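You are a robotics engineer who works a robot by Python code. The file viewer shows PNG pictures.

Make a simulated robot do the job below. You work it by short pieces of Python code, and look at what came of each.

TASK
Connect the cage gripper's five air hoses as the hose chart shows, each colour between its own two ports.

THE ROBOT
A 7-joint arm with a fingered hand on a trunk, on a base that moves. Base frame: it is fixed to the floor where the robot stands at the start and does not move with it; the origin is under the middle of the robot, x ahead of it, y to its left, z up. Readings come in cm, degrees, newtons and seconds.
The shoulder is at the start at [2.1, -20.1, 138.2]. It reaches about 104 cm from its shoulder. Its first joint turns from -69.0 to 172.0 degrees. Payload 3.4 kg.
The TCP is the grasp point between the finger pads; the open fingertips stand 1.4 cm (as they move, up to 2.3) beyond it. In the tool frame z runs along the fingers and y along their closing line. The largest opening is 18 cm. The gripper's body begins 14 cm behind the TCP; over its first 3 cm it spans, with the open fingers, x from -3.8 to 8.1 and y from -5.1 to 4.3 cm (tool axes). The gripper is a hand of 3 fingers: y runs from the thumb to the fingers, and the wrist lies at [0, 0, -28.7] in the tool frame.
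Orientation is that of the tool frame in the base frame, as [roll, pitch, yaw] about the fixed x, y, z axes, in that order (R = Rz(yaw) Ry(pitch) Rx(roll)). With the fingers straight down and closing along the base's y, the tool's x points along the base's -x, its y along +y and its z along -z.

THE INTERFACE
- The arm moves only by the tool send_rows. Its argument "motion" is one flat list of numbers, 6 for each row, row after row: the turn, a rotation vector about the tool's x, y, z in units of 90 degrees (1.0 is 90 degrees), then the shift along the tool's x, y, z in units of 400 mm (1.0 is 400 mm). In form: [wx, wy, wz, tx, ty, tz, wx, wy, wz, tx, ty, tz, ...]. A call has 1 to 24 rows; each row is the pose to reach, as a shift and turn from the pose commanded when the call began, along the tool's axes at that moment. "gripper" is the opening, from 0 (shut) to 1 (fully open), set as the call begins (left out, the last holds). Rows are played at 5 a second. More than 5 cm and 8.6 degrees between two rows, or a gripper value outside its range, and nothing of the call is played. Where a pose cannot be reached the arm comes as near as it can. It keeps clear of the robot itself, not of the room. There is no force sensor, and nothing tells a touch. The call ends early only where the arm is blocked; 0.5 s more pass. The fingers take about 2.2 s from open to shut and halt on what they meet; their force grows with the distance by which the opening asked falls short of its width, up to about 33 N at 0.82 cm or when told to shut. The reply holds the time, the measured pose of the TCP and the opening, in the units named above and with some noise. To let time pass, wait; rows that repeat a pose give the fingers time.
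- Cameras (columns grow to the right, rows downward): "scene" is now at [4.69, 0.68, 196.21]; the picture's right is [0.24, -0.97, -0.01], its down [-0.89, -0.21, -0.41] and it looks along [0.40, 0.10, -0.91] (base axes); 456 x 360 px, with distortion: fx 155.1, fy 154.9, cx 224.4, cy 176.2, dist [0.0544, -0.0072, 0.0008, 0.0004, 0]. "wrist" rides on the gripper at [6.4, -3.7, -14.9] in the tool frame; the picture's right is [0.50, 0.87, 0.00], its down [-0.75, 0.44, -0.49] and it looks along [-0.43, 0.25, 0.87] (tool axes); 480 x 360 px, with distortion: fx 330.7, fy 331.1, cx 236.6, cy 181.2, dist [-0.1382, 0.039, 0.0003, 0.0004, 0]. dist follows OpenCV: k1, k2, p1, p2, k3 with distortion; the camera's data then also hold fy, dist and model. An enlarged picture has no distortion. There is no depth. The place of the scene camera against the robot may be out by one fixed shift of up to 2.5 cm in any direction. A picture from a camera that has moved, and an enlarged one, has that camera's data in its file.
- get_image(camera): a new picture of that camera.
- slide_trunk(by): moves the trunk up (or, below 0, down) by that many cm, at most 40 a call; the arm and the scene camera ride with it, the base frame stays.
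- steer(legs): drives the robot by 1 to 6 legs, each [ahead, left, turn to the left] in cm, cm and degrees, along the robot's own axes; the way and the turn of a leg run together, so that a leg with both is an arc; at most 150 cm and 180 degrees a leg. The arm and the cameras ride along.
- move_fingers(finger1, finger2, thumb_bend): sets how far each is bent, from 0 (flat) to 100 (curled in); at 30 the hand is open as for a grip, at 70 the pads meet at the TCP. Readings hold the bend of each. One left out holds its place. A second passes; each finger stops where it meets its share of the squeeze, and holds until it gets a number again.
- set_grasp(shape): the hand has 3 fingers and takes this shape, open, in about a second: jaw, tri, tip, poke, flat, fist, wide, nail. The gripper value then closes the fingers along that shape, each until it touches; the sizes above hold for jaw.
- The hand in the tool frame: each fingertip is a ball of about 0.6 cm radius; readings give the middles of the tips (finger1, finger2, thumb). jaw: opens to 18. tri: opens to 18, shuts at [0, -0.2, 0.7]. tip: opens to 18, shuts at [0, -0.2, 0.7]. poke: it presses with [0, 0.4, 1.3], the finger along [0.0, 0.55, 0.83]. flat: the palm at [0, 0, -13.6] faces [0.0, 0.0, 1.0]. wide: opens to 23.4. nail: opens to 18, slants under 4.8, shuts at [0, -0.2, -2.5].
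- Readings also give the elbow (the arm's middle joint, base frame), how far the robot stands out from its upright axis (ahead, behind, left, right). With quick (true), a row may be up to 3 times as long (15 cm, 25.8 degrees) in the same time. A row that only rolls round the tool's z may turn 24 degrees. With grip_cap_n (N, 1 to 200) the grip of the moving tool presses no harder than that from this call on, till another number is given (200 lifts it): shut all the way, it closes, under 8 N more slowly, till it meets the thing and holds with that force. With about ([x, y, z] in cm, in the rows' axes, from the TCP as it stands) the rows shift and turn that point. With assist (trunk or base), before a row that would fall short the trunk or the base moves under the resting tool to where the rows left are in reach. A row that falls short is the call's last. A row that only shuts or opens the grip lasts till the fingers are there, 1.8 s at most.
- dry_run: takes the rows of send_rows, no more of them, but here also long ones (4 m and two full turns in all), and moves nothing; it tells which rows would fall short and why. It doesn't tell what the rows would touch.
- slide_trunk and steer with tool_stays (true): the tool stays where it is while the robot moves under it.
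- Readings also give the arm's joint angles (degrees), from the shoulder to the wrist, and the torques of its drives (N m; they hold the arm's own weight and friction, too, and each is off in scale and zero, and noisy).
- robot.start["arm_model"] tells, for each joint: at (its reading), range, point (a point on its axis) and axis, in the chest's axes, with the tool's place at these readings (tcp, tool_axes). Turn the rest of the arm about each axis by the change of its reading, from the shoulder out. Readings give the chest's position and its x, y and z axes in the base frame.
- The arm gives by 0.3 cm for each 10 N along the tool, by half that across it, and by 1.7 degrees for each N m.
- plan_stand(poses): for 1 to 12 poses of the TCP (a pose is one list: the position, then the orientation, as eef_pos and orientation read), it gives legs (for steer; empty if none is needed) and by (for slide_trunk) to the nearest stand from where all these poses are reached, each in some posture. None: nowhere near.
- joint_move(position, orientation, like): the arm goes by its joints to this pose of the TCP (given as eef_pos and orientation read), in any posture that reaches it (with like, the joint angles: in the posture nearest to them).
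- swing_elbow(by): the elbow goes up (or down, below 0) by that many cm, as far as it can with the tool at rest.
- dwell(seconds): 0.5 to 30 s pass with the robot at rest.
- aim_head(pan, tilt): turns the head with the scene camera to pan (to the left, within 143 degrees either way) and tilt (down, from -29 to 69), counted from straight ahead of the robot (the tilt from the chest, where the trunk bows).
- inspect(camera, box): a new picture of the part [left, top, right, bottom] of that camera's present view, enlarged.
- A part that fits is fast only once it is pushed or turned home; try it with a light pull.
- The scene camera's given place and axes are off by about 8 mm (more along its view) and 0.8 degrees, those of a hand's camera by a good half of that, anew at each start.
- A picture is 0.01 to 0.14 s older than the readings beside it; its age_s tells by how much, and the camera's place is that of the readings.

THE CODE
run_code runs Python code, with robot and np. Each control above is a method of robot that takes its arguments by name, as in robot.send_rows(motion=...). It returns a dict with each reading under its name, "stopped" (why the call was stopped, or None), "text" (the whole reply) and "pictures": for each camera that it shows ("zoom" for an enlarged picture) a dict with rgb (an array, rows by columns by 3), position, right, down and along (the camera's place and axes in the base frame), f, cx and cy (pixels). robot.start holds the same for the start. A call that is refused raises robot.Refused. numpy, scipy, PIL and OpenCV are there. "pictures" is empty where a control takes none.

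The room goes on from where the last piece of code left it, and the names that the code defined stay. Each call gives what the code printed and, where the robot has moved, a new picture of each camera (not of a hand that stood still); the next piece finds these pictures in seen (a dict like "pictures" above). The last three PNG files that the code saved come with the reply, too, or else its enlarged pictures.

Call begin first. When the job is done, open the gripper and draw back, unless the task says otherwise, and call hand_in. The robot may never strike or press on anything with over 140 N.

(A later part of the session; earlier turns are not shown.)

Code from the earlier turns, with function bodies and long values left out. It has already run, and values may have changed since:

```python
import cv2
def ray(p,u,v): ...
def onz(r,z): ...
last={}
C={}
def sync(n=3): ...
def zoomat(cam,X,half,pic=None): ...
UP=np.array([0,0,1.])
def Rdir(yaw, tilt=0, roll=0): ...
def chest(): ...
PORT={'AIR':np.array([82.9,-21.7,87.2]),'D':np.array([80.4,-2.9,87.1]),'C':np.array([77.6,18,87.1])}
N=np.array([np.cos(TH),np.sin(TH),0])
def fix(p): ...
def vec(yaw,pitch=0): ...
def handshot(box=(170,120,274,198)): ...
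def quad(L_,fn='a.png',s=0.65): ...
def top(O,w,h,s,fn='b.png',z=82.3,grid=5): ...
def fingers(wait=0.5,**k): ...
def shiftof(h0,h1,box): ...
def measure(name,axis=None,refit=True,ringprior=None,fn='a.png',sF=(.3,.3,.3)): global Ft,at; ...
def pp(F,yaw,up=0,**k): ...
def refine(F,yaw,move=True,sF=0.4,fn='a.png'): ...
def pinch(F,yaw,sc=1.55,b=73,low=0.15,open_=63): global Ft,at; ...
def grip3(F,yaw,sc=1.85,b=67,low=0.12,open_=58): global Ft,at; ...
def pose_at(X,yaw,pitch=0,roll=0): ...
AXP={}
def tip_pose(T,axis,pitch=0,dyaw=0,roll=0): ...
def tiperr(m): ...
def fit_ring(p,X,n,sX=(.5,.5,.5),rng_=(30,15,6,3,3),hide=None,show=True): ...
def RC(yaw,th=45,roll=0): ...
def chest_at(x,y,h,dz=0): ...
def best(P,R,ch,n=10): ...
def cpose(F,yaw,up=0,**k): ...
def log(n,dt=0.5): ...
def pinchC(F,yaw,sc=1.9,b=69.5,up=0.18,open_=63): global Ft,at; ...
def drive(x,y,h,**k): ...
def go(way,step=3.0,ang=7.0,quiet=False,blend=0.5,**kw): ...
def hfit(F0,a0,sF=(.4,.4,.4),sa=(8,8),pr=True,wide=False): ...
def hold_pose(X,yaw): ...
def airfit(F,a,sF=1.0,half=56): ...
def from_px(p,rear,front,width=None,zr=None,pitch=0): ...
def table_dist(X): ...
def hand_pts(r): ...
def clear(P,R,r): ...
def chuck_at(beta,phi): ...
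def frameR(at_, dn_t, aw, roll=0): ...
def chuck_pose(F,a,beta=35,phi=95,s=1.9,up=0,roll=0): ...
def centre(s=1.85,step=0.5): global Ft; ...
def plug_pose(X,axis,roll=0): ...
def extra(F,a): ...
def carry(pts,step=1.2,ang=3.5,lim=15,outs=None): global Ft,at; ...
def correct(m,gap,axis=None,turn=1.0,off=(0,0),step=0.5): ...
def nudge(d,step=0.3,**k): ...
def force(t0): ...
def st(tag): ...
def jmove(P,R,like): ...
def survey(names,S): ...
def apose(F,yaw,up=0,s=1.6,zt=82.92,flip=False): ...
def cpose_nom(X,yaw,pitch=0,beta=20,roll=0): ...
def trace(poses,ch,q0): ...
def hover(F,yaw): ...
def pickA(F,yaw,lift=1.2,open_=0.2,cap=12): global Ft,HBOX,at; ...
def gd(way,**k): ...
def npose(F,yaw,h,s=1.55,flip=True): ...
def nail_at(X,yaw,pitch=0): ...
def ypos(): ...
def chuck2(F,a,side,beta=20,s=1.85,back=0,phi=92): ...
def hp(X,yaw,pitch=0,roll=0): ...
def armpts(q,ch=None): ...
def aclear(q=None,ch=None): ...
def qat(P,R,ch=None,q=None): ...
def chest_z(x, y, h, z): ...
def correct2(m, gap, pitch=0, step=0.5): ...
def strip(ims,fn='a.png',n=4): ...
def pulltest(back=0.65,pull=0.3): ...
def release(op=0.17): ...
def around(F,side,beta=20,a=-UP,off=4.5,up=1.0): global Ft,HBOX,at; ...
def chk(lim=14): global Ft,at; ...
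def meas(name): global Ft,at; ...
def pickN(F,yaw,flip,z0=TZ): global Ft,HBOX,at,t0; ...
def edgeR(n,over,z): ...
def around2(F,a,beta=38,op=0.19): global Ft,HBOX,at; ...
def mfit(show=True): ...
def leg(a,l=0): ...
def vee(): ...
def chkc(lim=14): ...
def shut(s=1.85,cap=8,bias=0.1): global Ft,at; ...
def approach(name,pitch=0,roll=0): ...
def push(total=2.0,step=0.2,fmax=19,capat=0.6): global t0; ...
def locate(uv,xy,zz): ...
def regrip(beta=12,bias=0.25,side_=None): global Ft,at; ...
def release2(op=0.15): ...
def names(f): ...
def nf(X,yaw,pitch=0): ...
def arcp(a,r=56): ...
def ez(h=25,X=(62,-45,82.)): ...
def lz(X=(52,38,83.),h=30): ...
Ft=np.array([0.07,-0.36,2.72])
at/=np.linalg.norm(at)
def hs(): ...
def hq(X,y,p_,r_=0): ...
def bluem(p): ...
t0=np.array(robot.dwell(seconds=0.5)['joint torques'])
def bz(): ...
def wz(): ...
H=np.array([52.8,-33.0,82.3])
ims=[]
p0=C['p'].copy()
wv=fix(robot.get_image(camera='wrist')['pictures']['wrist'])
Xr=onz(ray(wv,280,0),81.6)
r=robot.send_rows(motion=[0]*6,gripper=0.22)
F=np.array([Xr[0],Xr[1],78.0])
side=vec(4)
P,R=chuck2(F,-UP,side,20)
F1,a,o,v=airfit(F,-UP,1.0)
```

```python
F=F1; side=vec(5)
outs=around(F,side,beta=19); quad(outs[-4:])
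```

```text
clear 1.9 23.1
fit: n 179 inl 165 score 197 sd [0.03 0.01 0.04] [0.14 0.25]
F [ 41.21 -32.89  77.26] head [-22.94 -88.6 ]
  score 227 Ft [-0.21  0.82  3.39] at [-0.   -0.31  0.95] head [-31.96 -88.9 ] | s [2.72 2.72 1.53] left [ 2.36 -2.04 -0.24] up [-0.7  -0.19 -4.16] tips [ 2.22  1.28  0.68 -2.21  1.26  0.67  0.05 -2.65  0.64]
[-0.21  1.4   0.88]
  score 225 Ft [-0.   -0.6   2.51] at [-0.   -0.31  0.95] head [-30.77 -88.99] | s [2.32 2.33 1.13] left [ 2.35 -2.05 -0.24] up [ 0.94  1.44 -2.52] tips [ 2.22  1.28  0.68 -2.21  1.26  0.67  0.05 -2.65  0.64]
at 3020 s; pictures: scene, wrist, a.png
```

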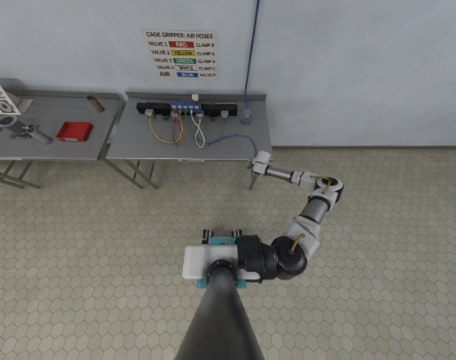

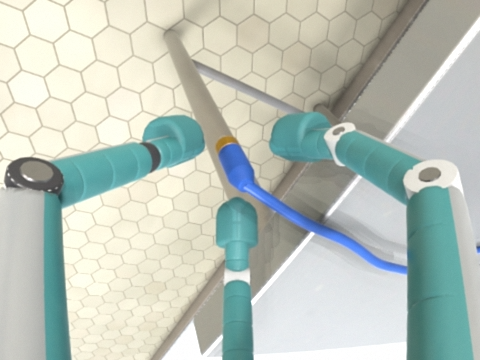

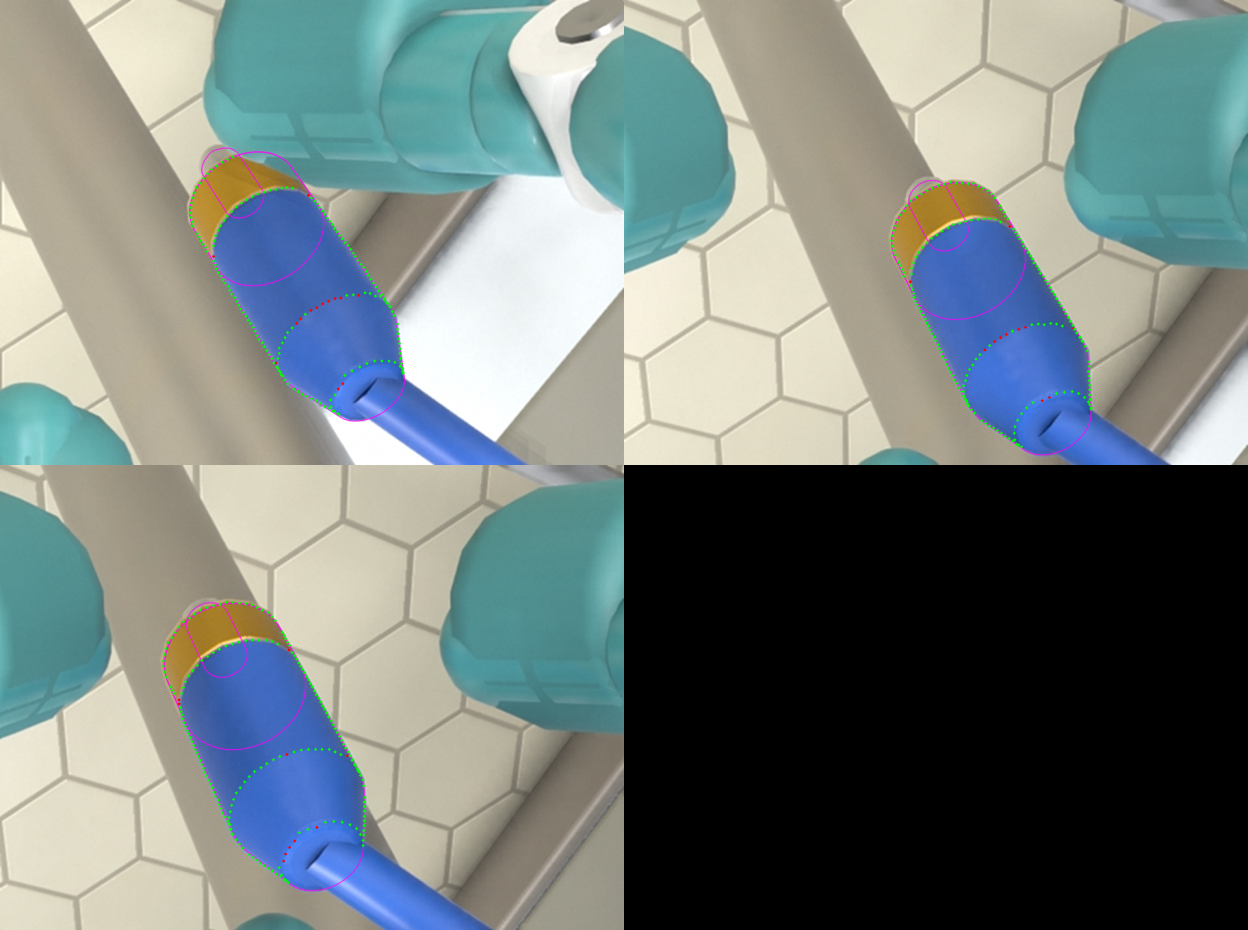

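```python
o=shut(); quad([o],s=1); print(C['p']+C['R']@Ft,C['R']@at,last['joint angles'],last['chest position'])
```

```text
t 3024.0 [68.0, 68.0, 67.0] [[0.98, 0.56, 0.71], [-0.87, 0.57, 0.79], [0.02, -0.99, 0.58]]
score 115 [ 0.   -0.24  2.44] [-0.01 -0.17  0.99]
   V: fingers 0.51 thumb -1.05  spread 1.56 width 1.85 beta 10
[ 41.75 -32.98  77.37] [ 0.17  0.   -0.99] [75.1, 47.8, -107.0, 99.8, 52.9, -56.4, 68.9] [-25.14, -18.01, 129.94]
at 3027 s; pictures: scene, wrist, a.png
```

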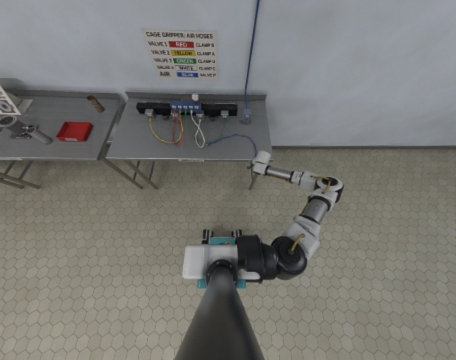

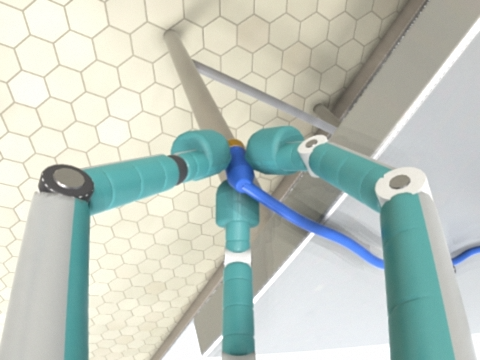

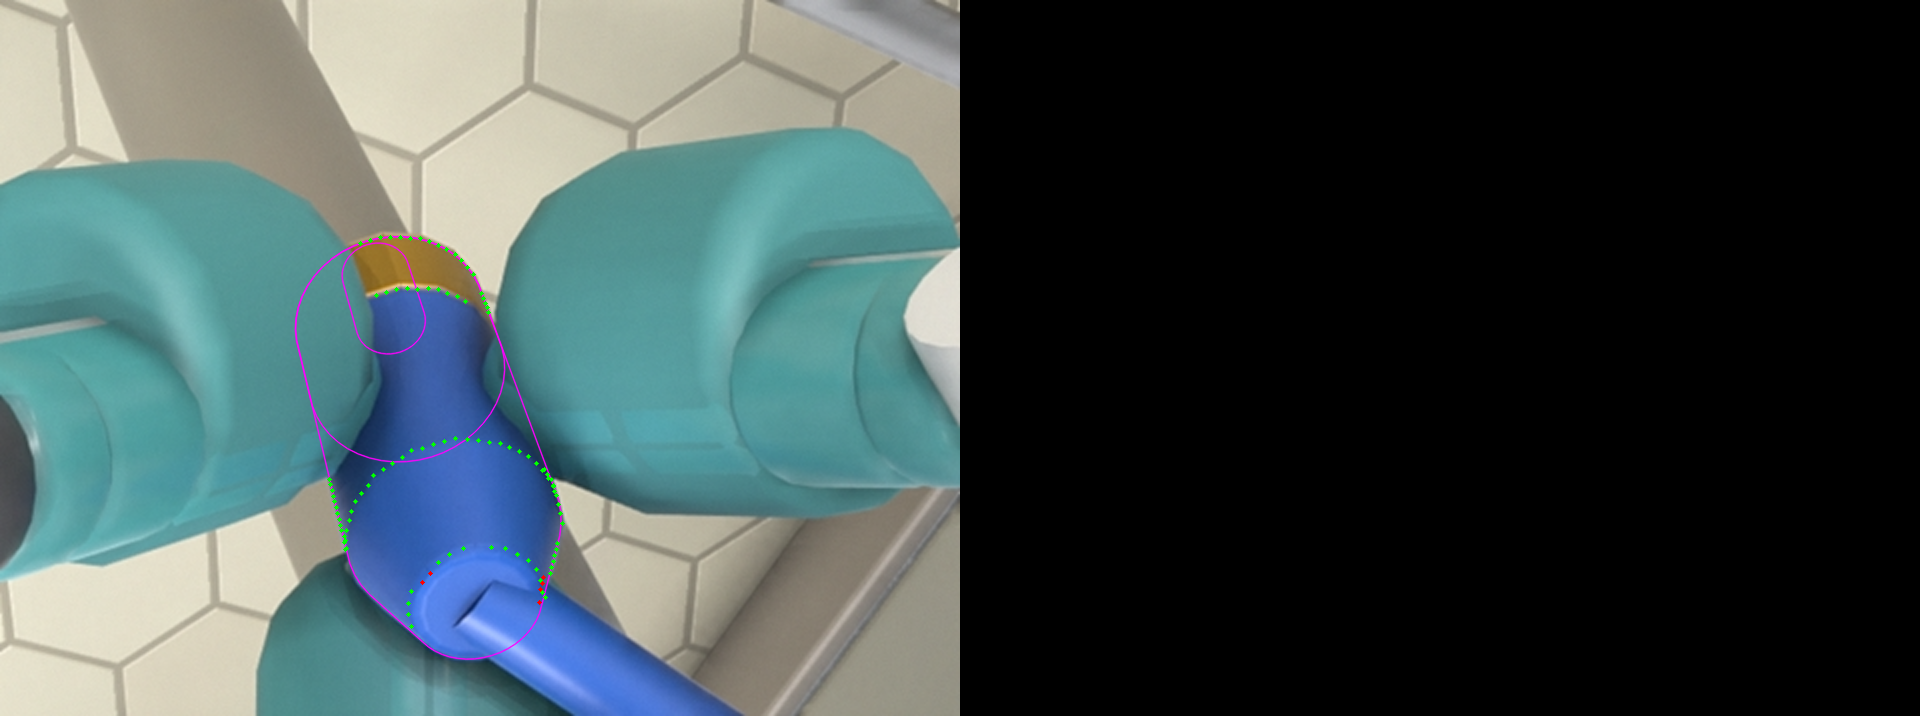

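```python
outs=[]
way=[hp([41,-33,84],185,-92),hp([42,-33,95],200,-72),hp([45,-33,108],245,-52),hp([50,-32,120],295,-35),hp([54,-30,130],340,-18),hp([55,-28,135],368,-8)]
print(trace([(C['p'],C['R'])]+way,chest(),last['joint angles']))
gd(way[:2],step=1.0,ang=3); chkc()
gd([way[2]],step=1.2,ang=3.5); chkc()
gd([way[3]],step=1.2,ang=3.5); chkc()
quad(outs[-3:]); top([58,-10],100,70,9)
```

```text
(3, [[62, 48, -89, 99, 50, -63, 62], [78, 35, -91, 74, 87, -85, -138], [91, 34, -96, 73, 96, -92, 27], [100, 7, -108, 39, 96, -112, -30], [115, 14, -118, 74, 82, -104, -56], [111, 38, -103, 107, 43, -92, -83], [99, 54, -87, 115, 31, -66, -106]])
at [42.53, -32.87, 97.37] err [-0.03 -0.05 -0.01] [-0.2   0.27  0.16] w 1.27 q [95.5, 31.8, -107.9, 72.3, 102.8, -84.7, 26.2]
  score 128 Ft [-0.01 -0.17  2.48] at [-0.01 -0.14  0.99] head [-159.14  -73.12] | s [1.86 1.84 1.73] left [ 1.08 -0.8  -0.36] up [ 0.09  0.79 -1.07] tips [ 0.98  0.56  0.71 -1.03  0.54  0.71  0.05 -1.04  0.6 ]
   V: fingers 0.46 thumb -1.13  spread 1.59 width 2.01 beta 8
at [45.7, -31.75, 110.12] err [0.1  0.02 0.09] [-0.13 -0.44 -0.41] w 1.27 q [98.5, 8.6, -108.4, 41.9, 95.4, -110.2, -26.9]
  score 128 Ft [-0.03 -0.16  2.52] at [-0.01 -0.14  0.99] head [-114.75  -53.48] | s [1.9  1.88 1.77] left [-0.99  1.02 -0.07] up [-0.46 -0.43  1.14] tips [ 0.98  0.56  0.71 -1.03  0.54  0.71  0.05 -1.04  0.6 ]
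   V: fingers 0.45 thumb -1.14  spread 1.59 width 2.01 beta 8
at [49.17, -30.18, 121.4] err [-0.04  0.09 -0.14] [ 0.38  0.3  -0.02] w 1.26 q [112.7, 14.1, -117.5, 75.1, 80.8, -103.7, -54.2]
  score 126 Ft [-0.03 -0.15  2.5 ] at [-0.01 -0.14  0.99] head [-64.7  -36.87] | s [1.88 1.86 1.76] left [-0.99  1.02 -0.06] up [-0.46 -0.44  1.14] tips [ 0.98  0.56  0.71 -1.03  0.54  0.71  0.05 -1.04  0.6 ]
   V: fingers 0.45 thumb -1.14  spread 1.59 width 2.01 beta 8
at 3062 s; pictures: scene, wrist, a.png, b.png
```

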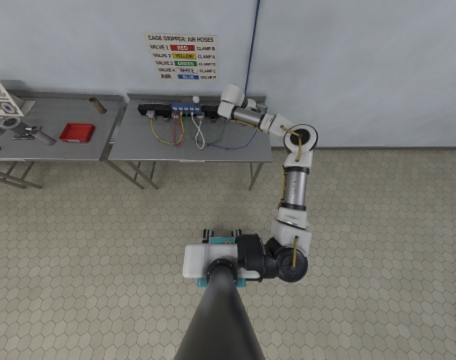

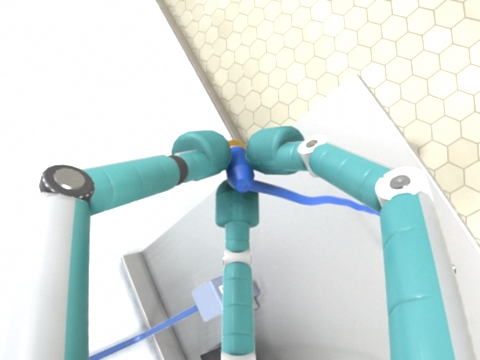

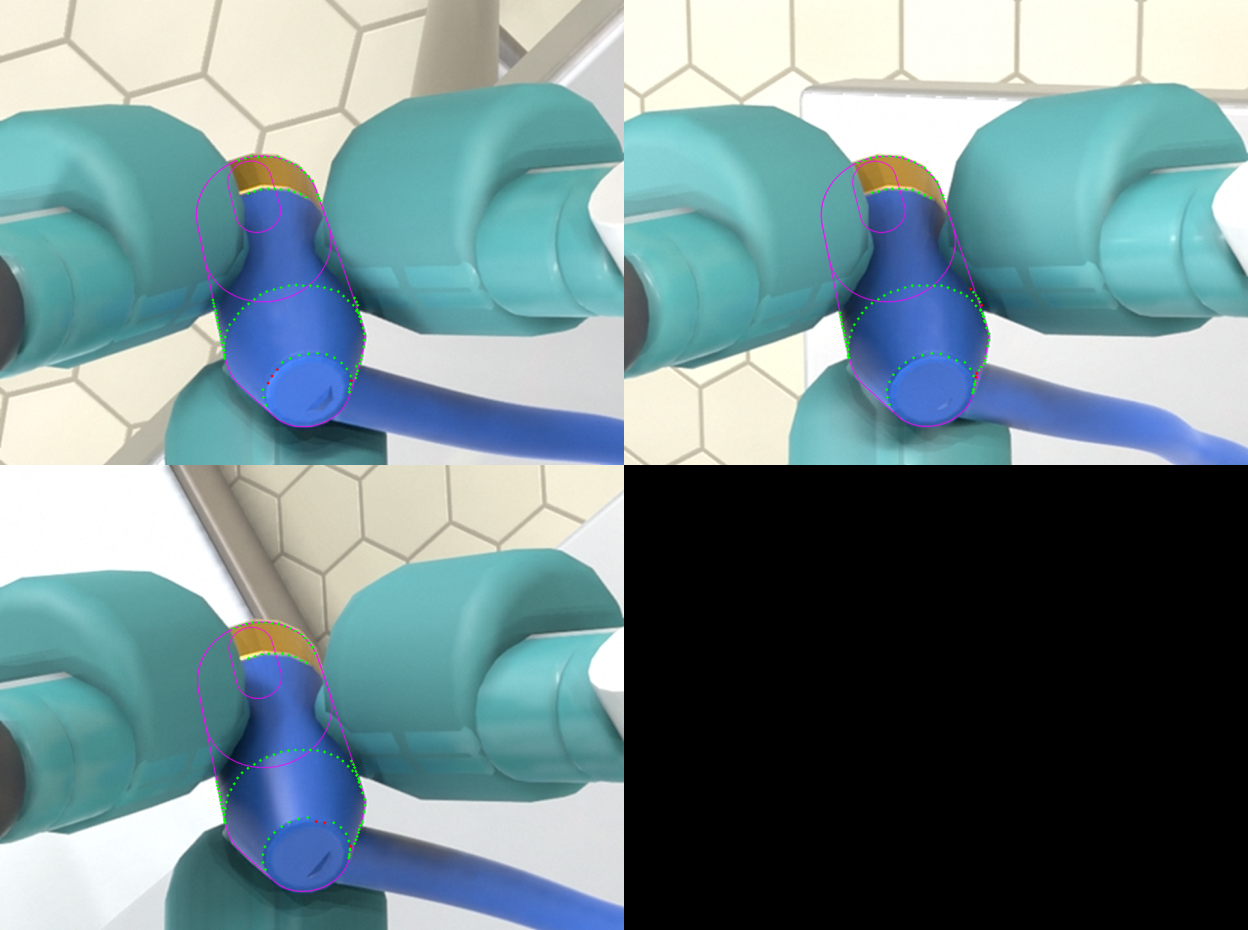

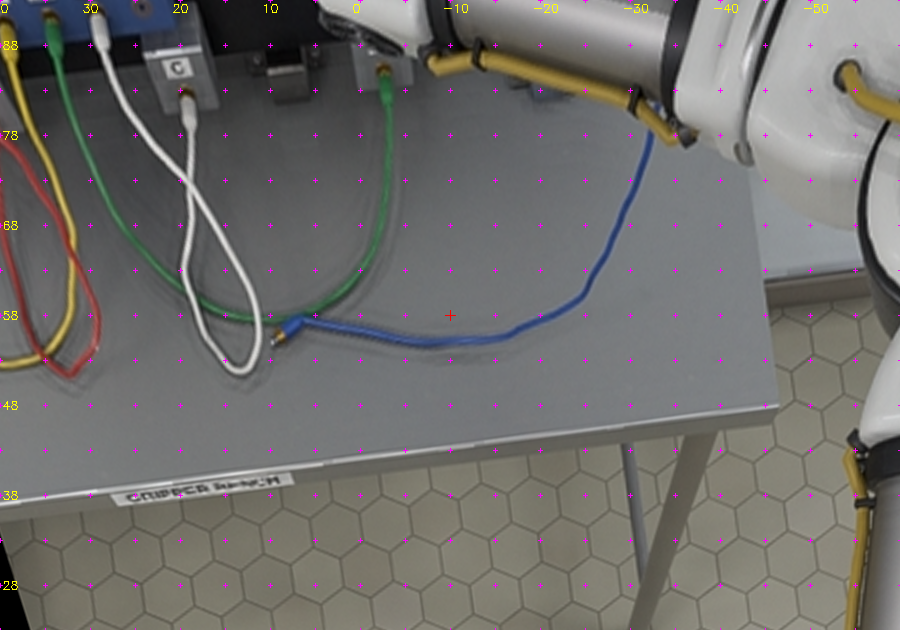

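```python
outs=[]; ims=[]
gd([hp([53,-30,130],340,-18),hp([53,-28,135],368,-8)],step=1.2,ang=3.5); chkc()
r=robot.slide_trunk(by=11); last.update(r); sync(); print(r['stopped'],C['p'])
gd([hp([52,-27,152],368,-3)],step=1.2,ang=3)
Fw=C['p']+C['R']@Ft; b=np.array(last['robot x, y, heading'])
d=np.array([33.5,11.5])-Fw[:2]; print(b,d)
drive(b[0]+d[0],b[1]+d[1],8); robot.dwell(seconds=2); chkc()
print(C['p']+C['R']@Ft)
p=zoomat('scene',np.array([33,11,90.]),35); quad(outs+[cv2.resize(p['rgb'],(960,720))])
```

```text
at [50.63, -28.43, 135.63] err [ 0.05 -0.09  0.09] [ 0.   -0.1   0.06] w 1.26 q [124.9, 53.6, -123.4, 120.2, 25.4, -57.7, -84.3]
  score 125 Ft [-0.02 -0.13  2.5 ] at [-0.01 -0.13  0.99] head [ 7.9  -8.47] | s [1.87 1.85 1.77] left [-0.99  1.02 -0.05] up [-0.45 -0.44  1.15] tips [ 0.98  0.56  0.71 -1.03  0.54  0.71  0.05 -1.04  0.6 ]
   V: fingers 0.44 thumb -1.15  spread 1.59 width 2.01 beta 7
None [ 50.61 -28.18 146.62]
at [49.55, -27.52, 152.26] err [ 0.01 -0.18 -0.06] [-0.34  0.28  0.05] w 1.21 q [99.3, 54.3, -87.4, 120.5, 23.4, -69.2, -101.2]
[-25.77 -17.7    8.1 ] [-18.5   38.59]
base [-44.95, 21.02, 8.1] None tcp [30.73, 11.19, 152.17]
  score 121 Ft [-0.01 -0.18  2.47] at [-0.02 -0.12  0.99] head [ 8.84 -3.77] | s [1.81 1.8  1.62] left [-1.01  0.9   0.03] up [-0.43 -0.5   1.11] tips [ 1.04  0.46  0.75 -0.87  0.53  0.72  0.01 -1.09  0.73]
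   V: fingers 0.47 thumb -1.11  spread 1.57 width 1.91 beta 7
[ 33.15  11.81 151.98]
at 3089 s; pictures: scene, wrist, a.png
```

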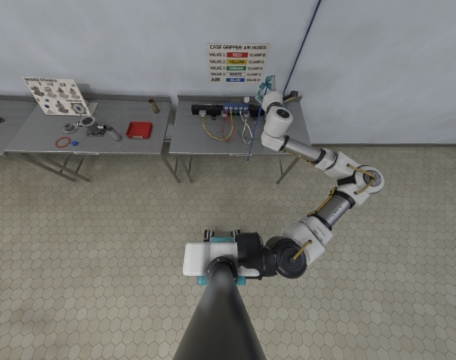

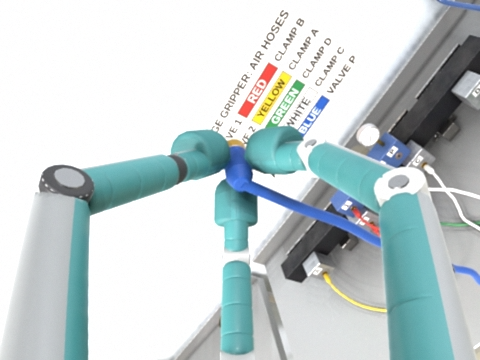

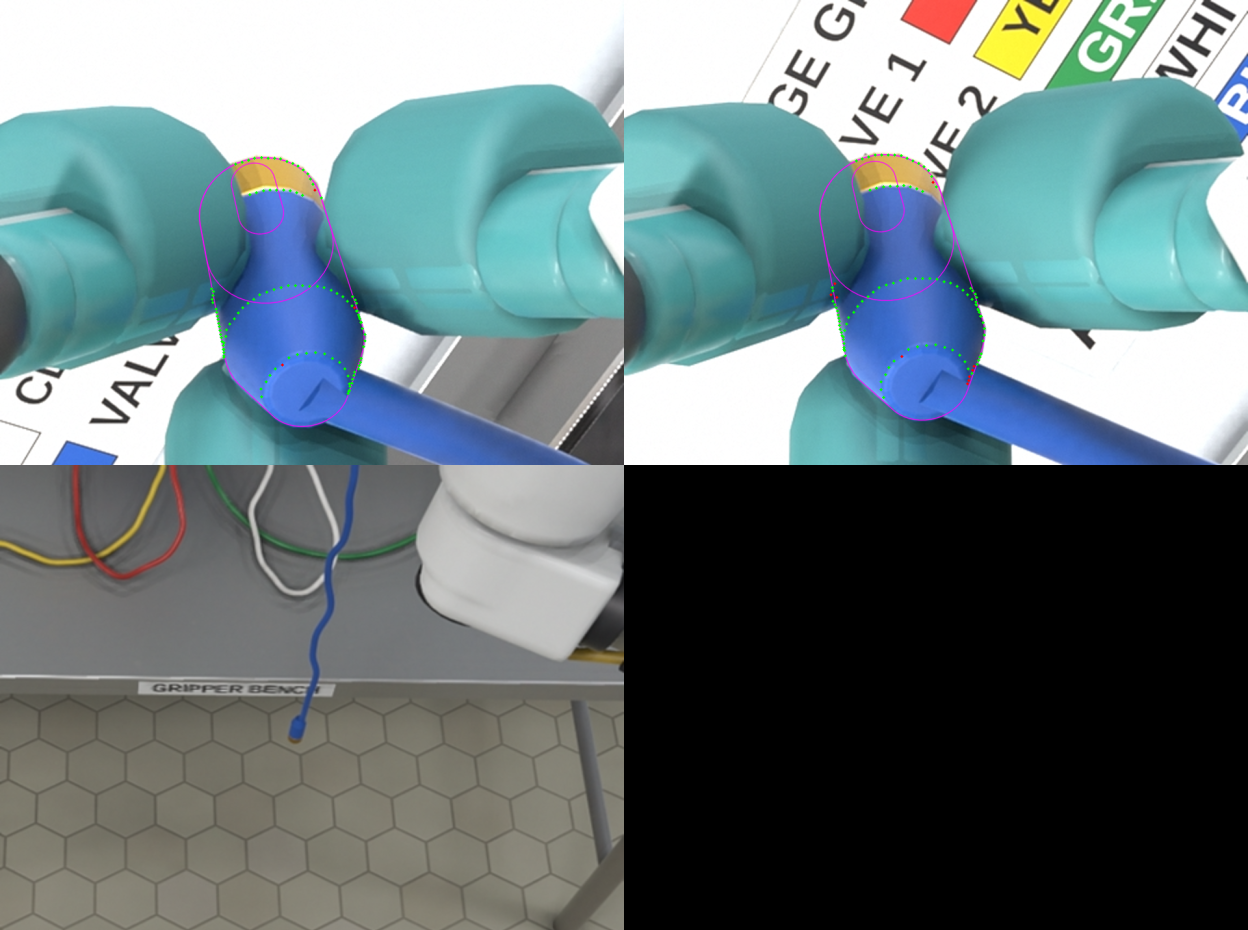

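```python
outs=[]
gd([hp([34.3,6,136],8,-3)],step=1.5)
r=robot.slide_trunk(by=130-last['chest position'][2]); last.update(r); sync(); print(r['stopped'],C['p'],last['joint angles'])
drive(-39.7,40.3,8,tool_stays=True)
gd([hp([34.3,6,116],8,0,-10)],step=1.5); chkc()
leg(26); chkc()
VP=PORT['P']
wp=[hp(VP-16*N+[0,-3,13],8.2,0,-30),hp(VP-7*N+[0,0,1],8.2,0,-30),hp(VP,8.2,0,-30)]
for P,R in wp: q=qat(P,R); print(q[0],q[2],aclear(q[0]))
quad(outs); top([58,15],100,60,9)
```

```text
at [31.94, 5.77, 136.32] err [0.09 0.06 0.08] [-0.16 -0.15 -0.15] w 1.15 q [79.7, 62.8, -91.5, 119.0, -2.3, -57.9, -88.3]
None [ 31.97   5.69 122.88] [63.4, 60.6, -70.7, 120.2, -1.3, -59.7, -98.9]
base [-39.59, 40.17, 8.2] None tcp [32.05, 5.71, 122.66]
at [31.61, 5.82, 116.17] err [-0.23  0.1   0.07] [ 0.04  0.1  -0.04] w 1.14 q [47.9, 89.5, -71.9, 114.9, -34.6, -33.3, -69.4]
  score 106 Ft [ 0.1  -0.17  2.24] at [-0.02 -0.1   0.99] head [ 7.71 -1.07] | s [1.59 1.57 1.45] left [-0.98  0.89  0.35] up [-0.44 -0.65  0.96] tips [ 1.02  0.59  0.73 -0.86  0.47  0.7  -0.05 -1.02  0.69]
   V: fingers 0.54 thumb -1.00  spread 1.54 width 1.88 beta 6
base [-13.49, 44.18, 8.2] None X [ 59.86   9.51 115.99]
  score 116 Ft [ 0.03 -0.12  2.45] at [-0.01 -0.1   0.99] head [ 7.1  -1.02] | s [1.79 1.79 1.65] left [-1.05  0.83  0.29] up [-0.34 -0.56  1.04] tips [ 1.02  0.59  0.73 -0.86  0.47  0.7  -0.05 -1.02  0.69]
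   V: fingers 0.46 thumb -1.08  spread 1.54 width 1.88 beta 6
[ 44.3   79.07 -75.97 108.01 -45.64 -41.02 -83.36] 36 18.8
[ 44.14  57.67 -76.97  79.8  -58.56 -37.09 -73.32] 64 5.6
[ 47.8   47.82 -73.63  62.41 -66.85 -28.59 -66.29] 60 5.2
at 3112 s; pictures: scene, wrist, a.png, b.png
```

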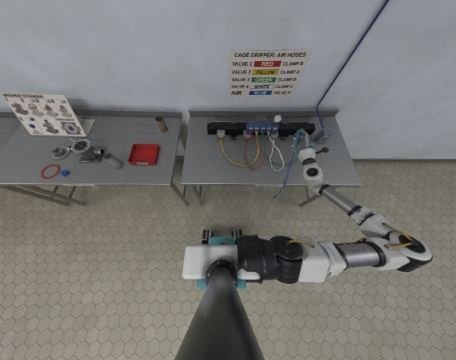

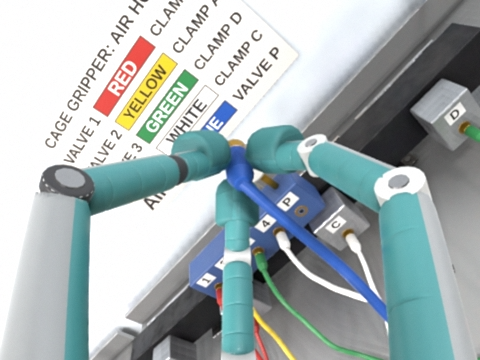

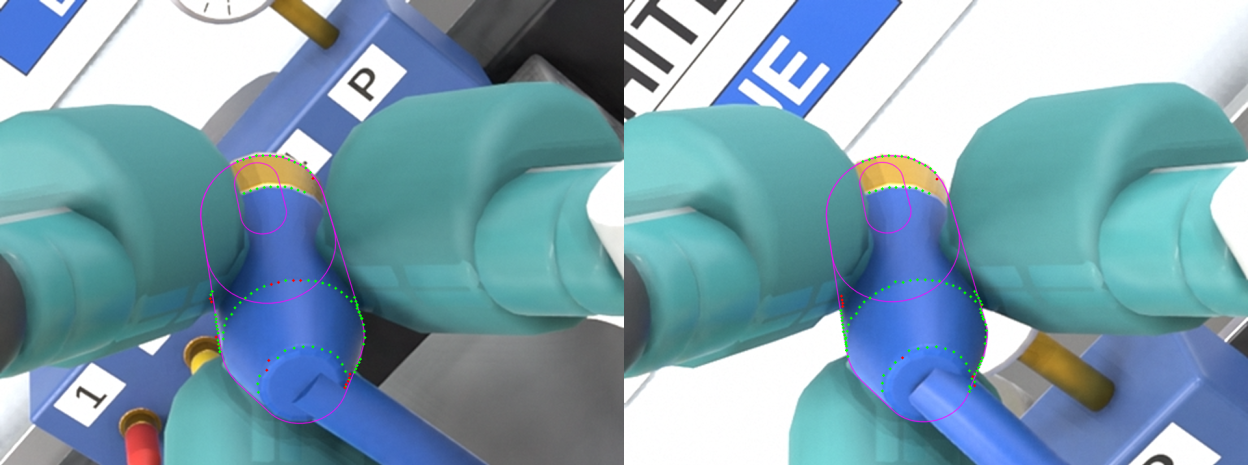

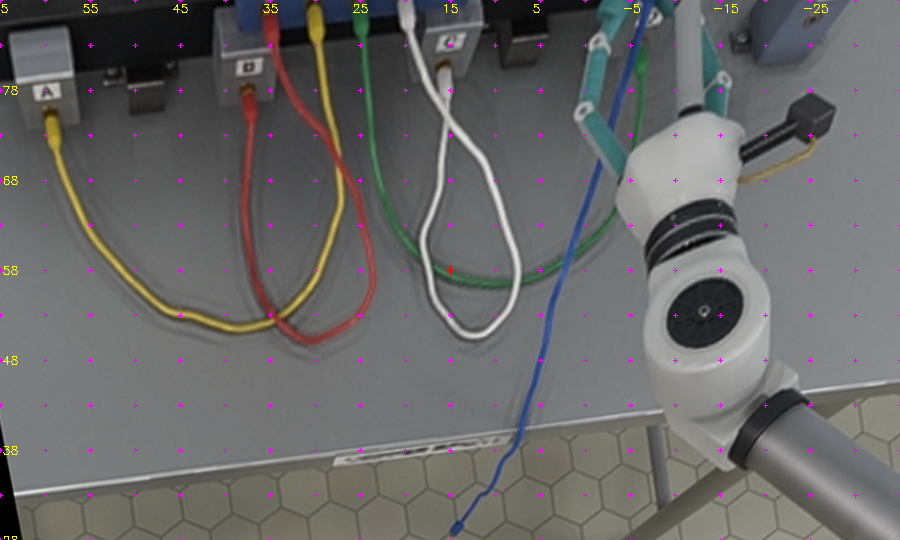

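```python
outs=[]
gd([hp(VP-13*N+[0,-3,12],8.2,0,-30)],step=1.0,ang=3)
gd([hp(VP-8*N+[0,-0.5,4],8.2,0,-30)],step=0.7,ang=3); chkc()
quad(outs[-1:],s=1); top([64,16],50,45,16); print(aclear())
```

```text
at [61.78, 13.85, 107.66] err [ 0.04 -0.09  0.09] [ 0.16  0.15 -0.18] w 1.31 q [45.4, 74.8, -75.3, 103.9, -44.0, -39.9, -85.9]
at [66.83, 17.25, 99.65] err [0.14 0.1  0.08] [-0.05  0.21 -0.13] w 1.17 q [44.8, 61.2, -76.7, 87.0, -52.5, -38.6, -79.8]
  score 108 Ft [ 0.1  -0.14  2.37] at [ 0.   -0.09  1.  ] head [ 6.97 -0.2 ] | s [1.7  1.72 1.55] left [-1.09  0.6   0.65] up [-0.03 -0.87  0.94] tips [ 1.02  0.59  0.73 -0.86  0.47  0.7   0.   -1.13  0.72]
   V: fingers 0.51 thumb -1.14  spread 1.65 width 1.88 beta 5
8.6
at 3119 s; pictures: scene, wrist, a.png, b.png
```

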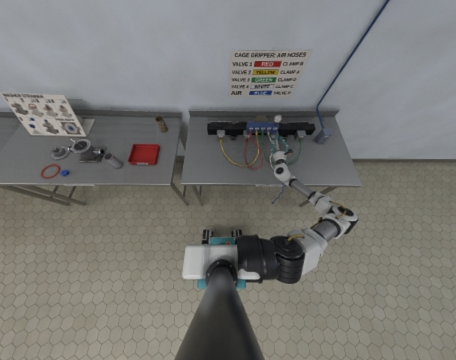

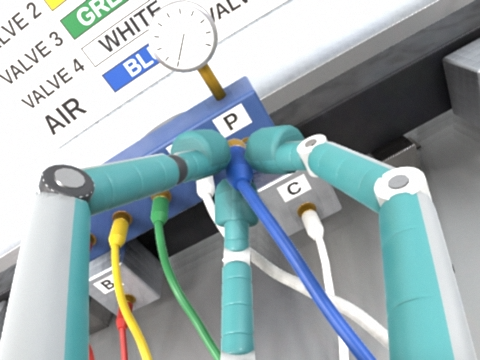

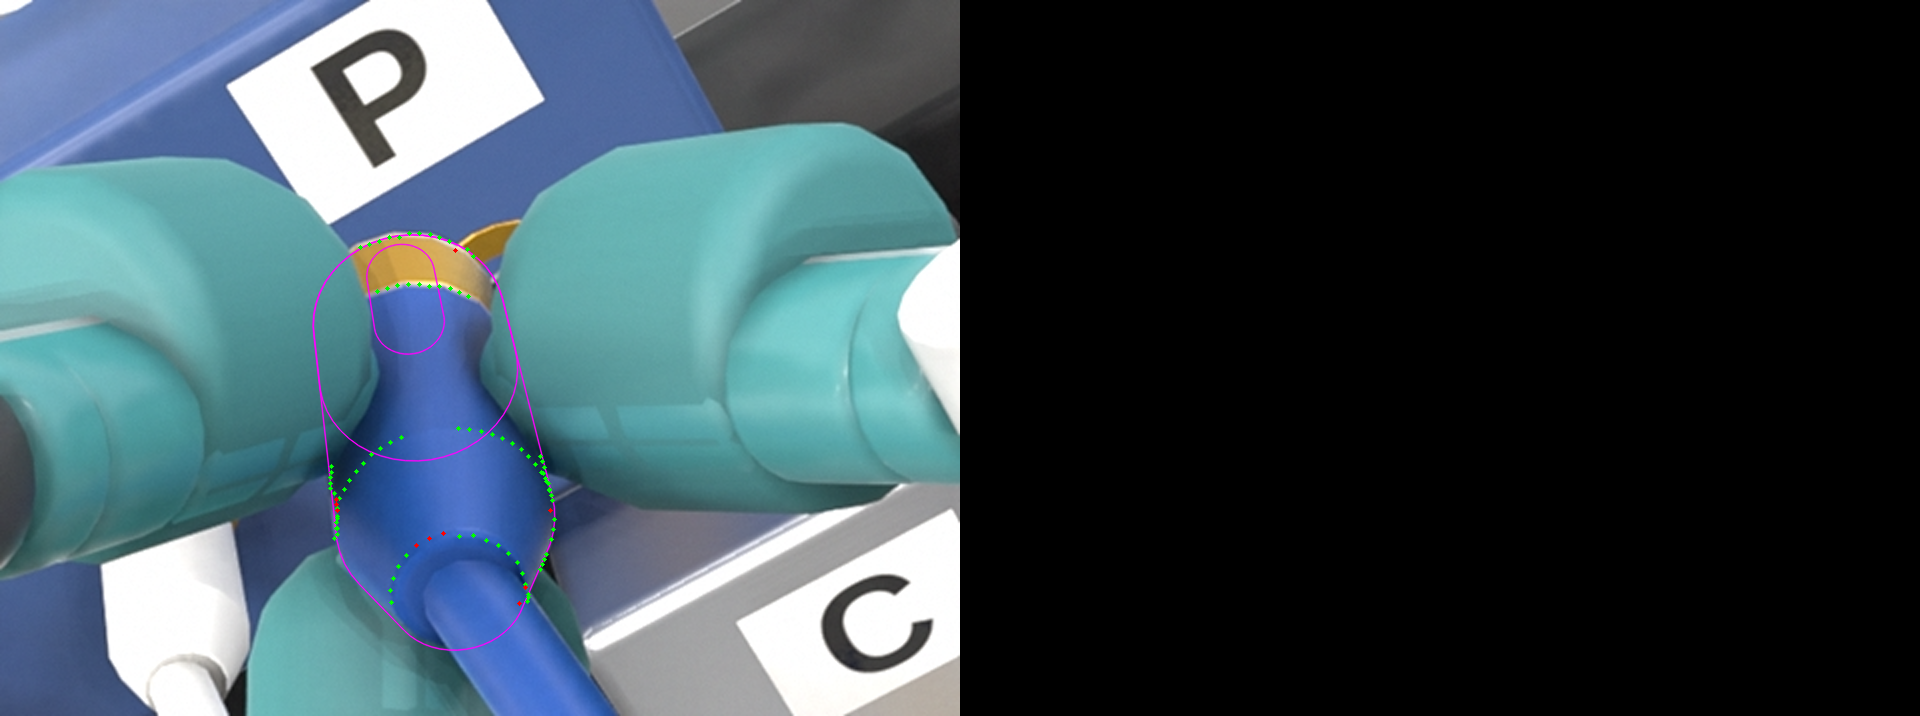

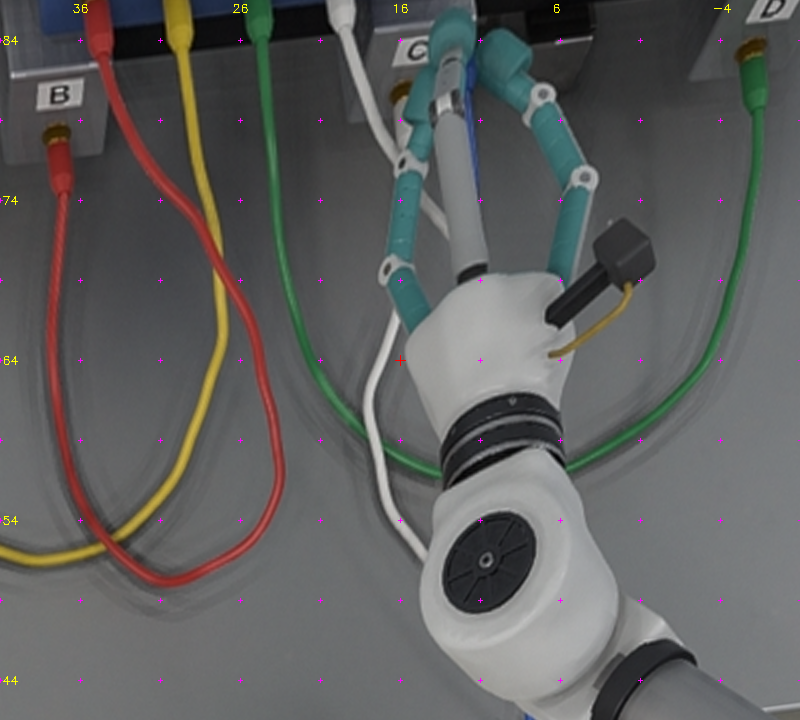

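```python
outs=[]
m=approach('P',0,-30)
```

```text
arm clear 6.5
  score 109 Ft [ 0.15 -0.21  2.22] at [ 0.01 -0.11  0.99] head [ 8.46 -0.93] | s [1.56 1.59 1.49] left [-1.08  0.61  0.68] up [-0.1  -0.93  0.85] tips [ 1.02  0.59  0.73 -0.86  0.47  0.7  -0.03 -1.11  0.62]
   V: fingers 0.57 thumb -1.07  spread 1.64 width 1.88 beta 6
fit: n 98 inl 94 score 109 sd [0.02 0.01 0.05] [0.24 0.17]
  plug moved in hand [-0.  0. -0.] [-0.01  0.05  0.01] tips [[1.02, 0.59, 0.73], [-0.86, 0.47, 0.7], [-0.03, -1.11, 0.62]]
ring: n 144 inl 144 med 0.25 sd [0.01 0.01 0.04]
  port - collar (ahead,left,up): ring [ 6.9  -0.21 -1.09]  by map [ 7.07 -0.05 -1.07]  plug dir (left,up) deg [ 0.24 -0.79]  port seen at [76.89 18.83 95.46]
fit: n 93 inl 89 score 105 sd [0.02 0.01 0.05] [0.25 0.16]
  plug moved in hand [-0.01  0.01  0.04] [-0.03 -0.34 -0.04] tips [[1.02, 0.59, 0.73], [-0.86, 0.47, 0.7], [-0.03, -1.11, 0.62]]
ring: n 144 inl 144 med 0.26 sd [0.01 0.01 0.03]
  port - collar (ahead,left,up): ring [ 5.01 -0.06 -0.04]  by map [5.31 0.17 0.01]  plug dir (left,up) deg [0.54 0.32]  port seen at [76.78 18.75 95.44]
fit: n 94 inl 90 score 104 sd [0.02 0.01 0.05] [0.25 0.17]
  plug moved in hand [-0.02 -0.   -0.  ] [-0.43 -0.09 -0.01] tips [[1.02, 0.59, 0.73], [-0.86, 0.47, 0.7], [-0.03, -1.11, 0.62]]
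ring: n 137 inl 137 med 0.28 sd [0.01 0.01 0.03]
  port - collar (ahead,left,up): ring [ 3.66 -0.02  0.08]  by map [3.85 0.21 0.16]  plug dir (left,up) deg [ 0.01 -0.51]  port seen at [76.88 18.76 95.41]
[ 2.74 -0.02  0.09] 5.6 [45.7, 53.8, -75.8, 73.5, -59.0, -32.6, -73.3]
at 3127 s; pictures: scene, wrist, a.png
```

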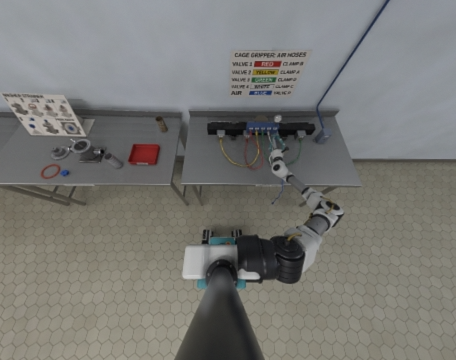

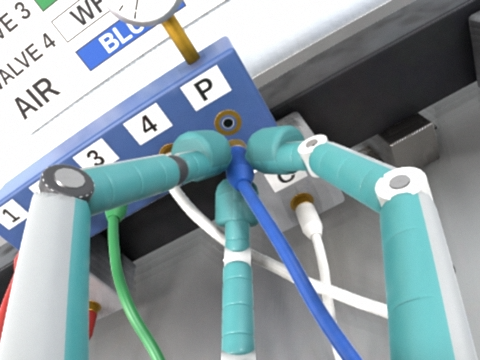

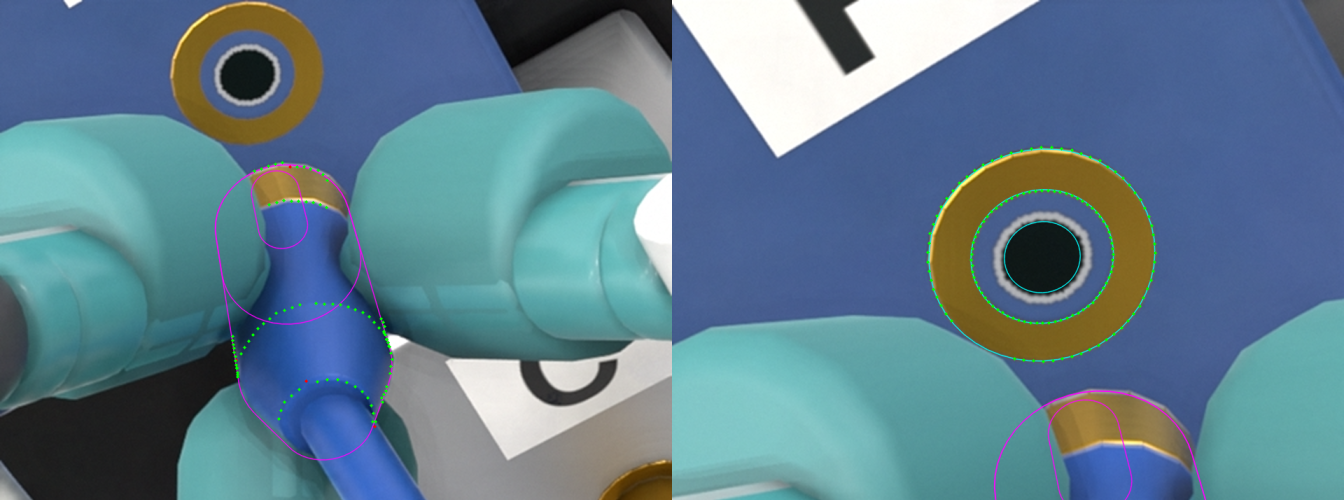

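```python
correct2(m,1.5,0)
s,ims=push(2.0); strip(ims)
```

```text
0.20 [-0.4 -0.3  0.2] lag [-0.06 -0.14 -0.03] [ 1.   0.6  0.7 -0.9  0.6  0.8 -0.  -1.1  0.6]
0.40 [ 0.9 -0.3 -0.1] lag [-0.02 -0.22  0.03] [ 1.   0.6  0.7 -0.9  0.6  0.8 -0.  -1.1  0.6]
0.60 [ 2.9 -0.4 -0.7] lag [-0.04  0.01  0.09] [ 1.   0.6  0.7 -0.9  0.6  0.8  0.  -0.9  0.7]
0.80 [ 7.1 -0.  -1.5] lag [-0.16 -0.02 -0.03] [ 1.   0.6  0.7 -0.9  0.6  0.8  0.  -0.9  0.7]
1.00 [ 7.2  0.1 -1.1] lag [-0.23 -0.07  0.04] [ 1.   0.6  0.7 -0.8  0.6  0.6  0.  -0.9  0.7]
1.20 [11.2  0.1 -1.5] lag [-0.39 -0.12  0.02] [ 1.   0.6  0.7 -0.8  0.6  0.6  0.  -0.9  0.7]
1.40 [14.4  0.2 -1.5] lag [-0.47 -0.03  0.02] [ 1.   0.6  0.7 -0.8  0.7  0.6  0.  -0.9  0.7]
1.60 [17.6  0.1 -1.9] lag [-0.62 -0.11 -0.04] [ 1.   0.6  0.7 -0.8  0.7  0.6 -0.  -0.8  0.5]
1.80 [19.6  0.2 -2.4] lag [-0.77 -0.1  -0.04] [ 1.   0.7  0.7 -0.8  0.7  0.6 -0.  -0.8  0.5]
limit
at 3142 s; pictures: scene, wrist, a.png
```

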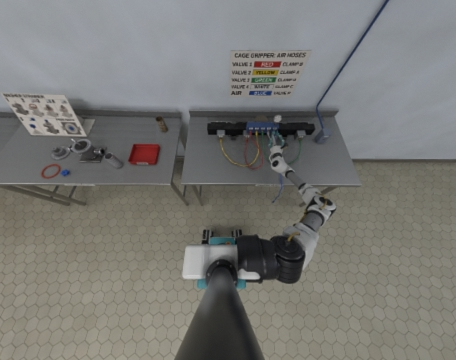

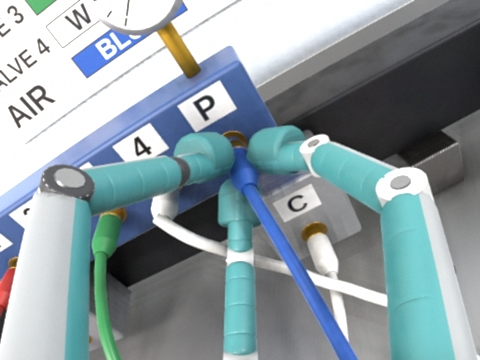

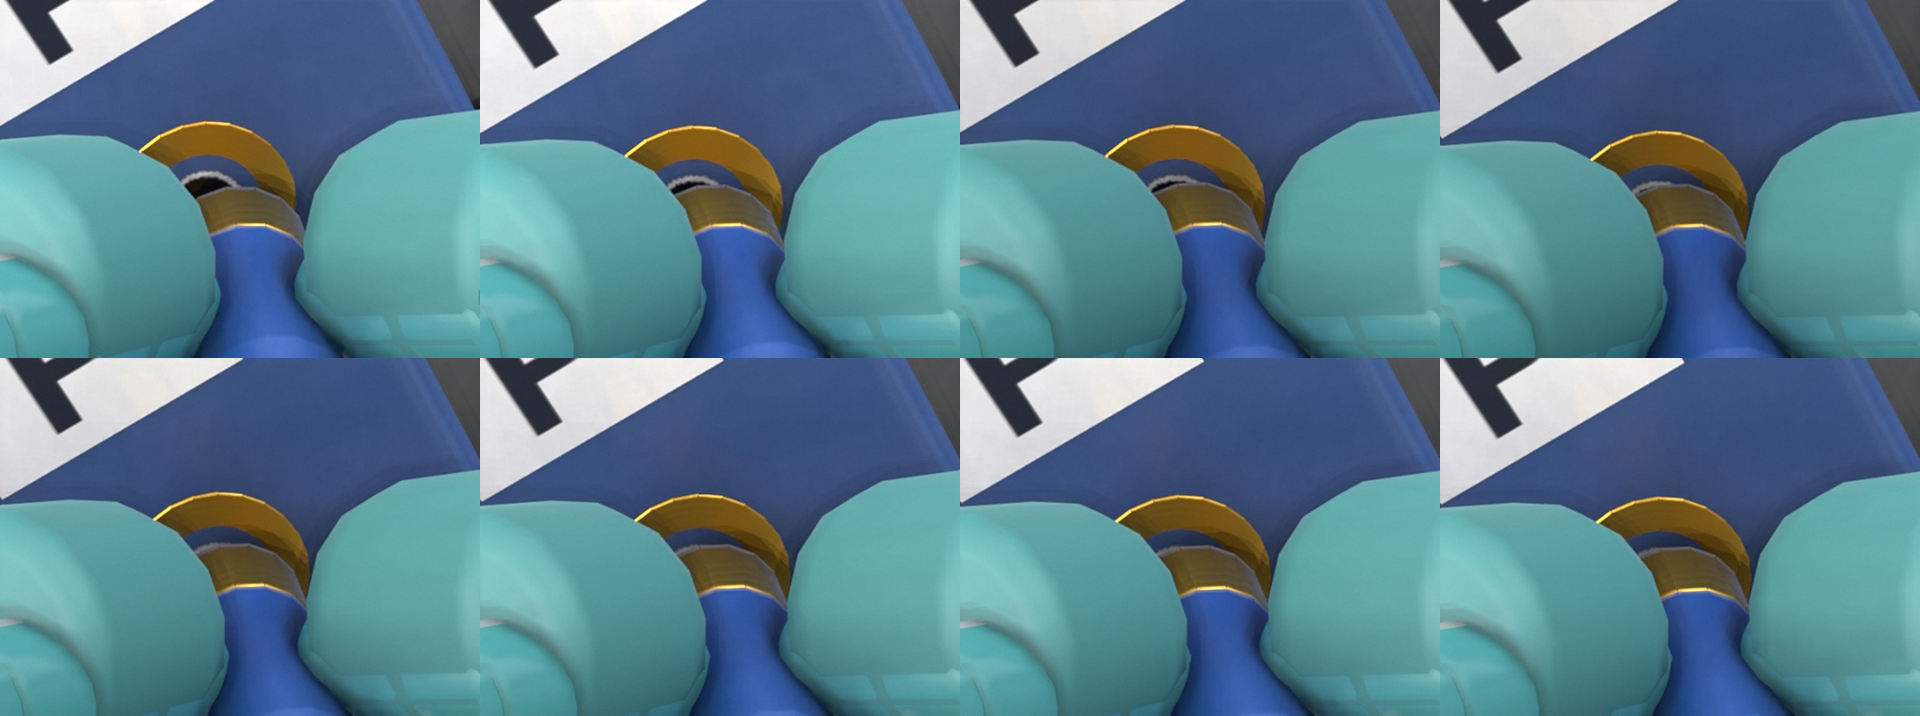

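```python
tA=np.array(robot.dwell(seconds=0.5)['joint torques'])
nudge([-0.35,0,0]); last.update(robot.dwell(seconds=0.5)); print(force(t0), np.array(last['eef_pos'])-C['p'])
ims=[robot.inspect(camera='wrist',box=[100,110,300,260])['pictures']['zoom']['rgb'],
     zoomat('scene',np.array([72,19,94.]),12)['rgb'], zoomat('scene',np.array([60,14,88.]),30)['rgb']]
ims=[cv2.resize(i,(480,360)) for i in ims]
quad(ims,s=1.6)
```

```text
[12.35 -0.05 -1.69] [-0.44 -0.17 -0.03]
at 3143 s; pictures: scene, wrist, a.png
```

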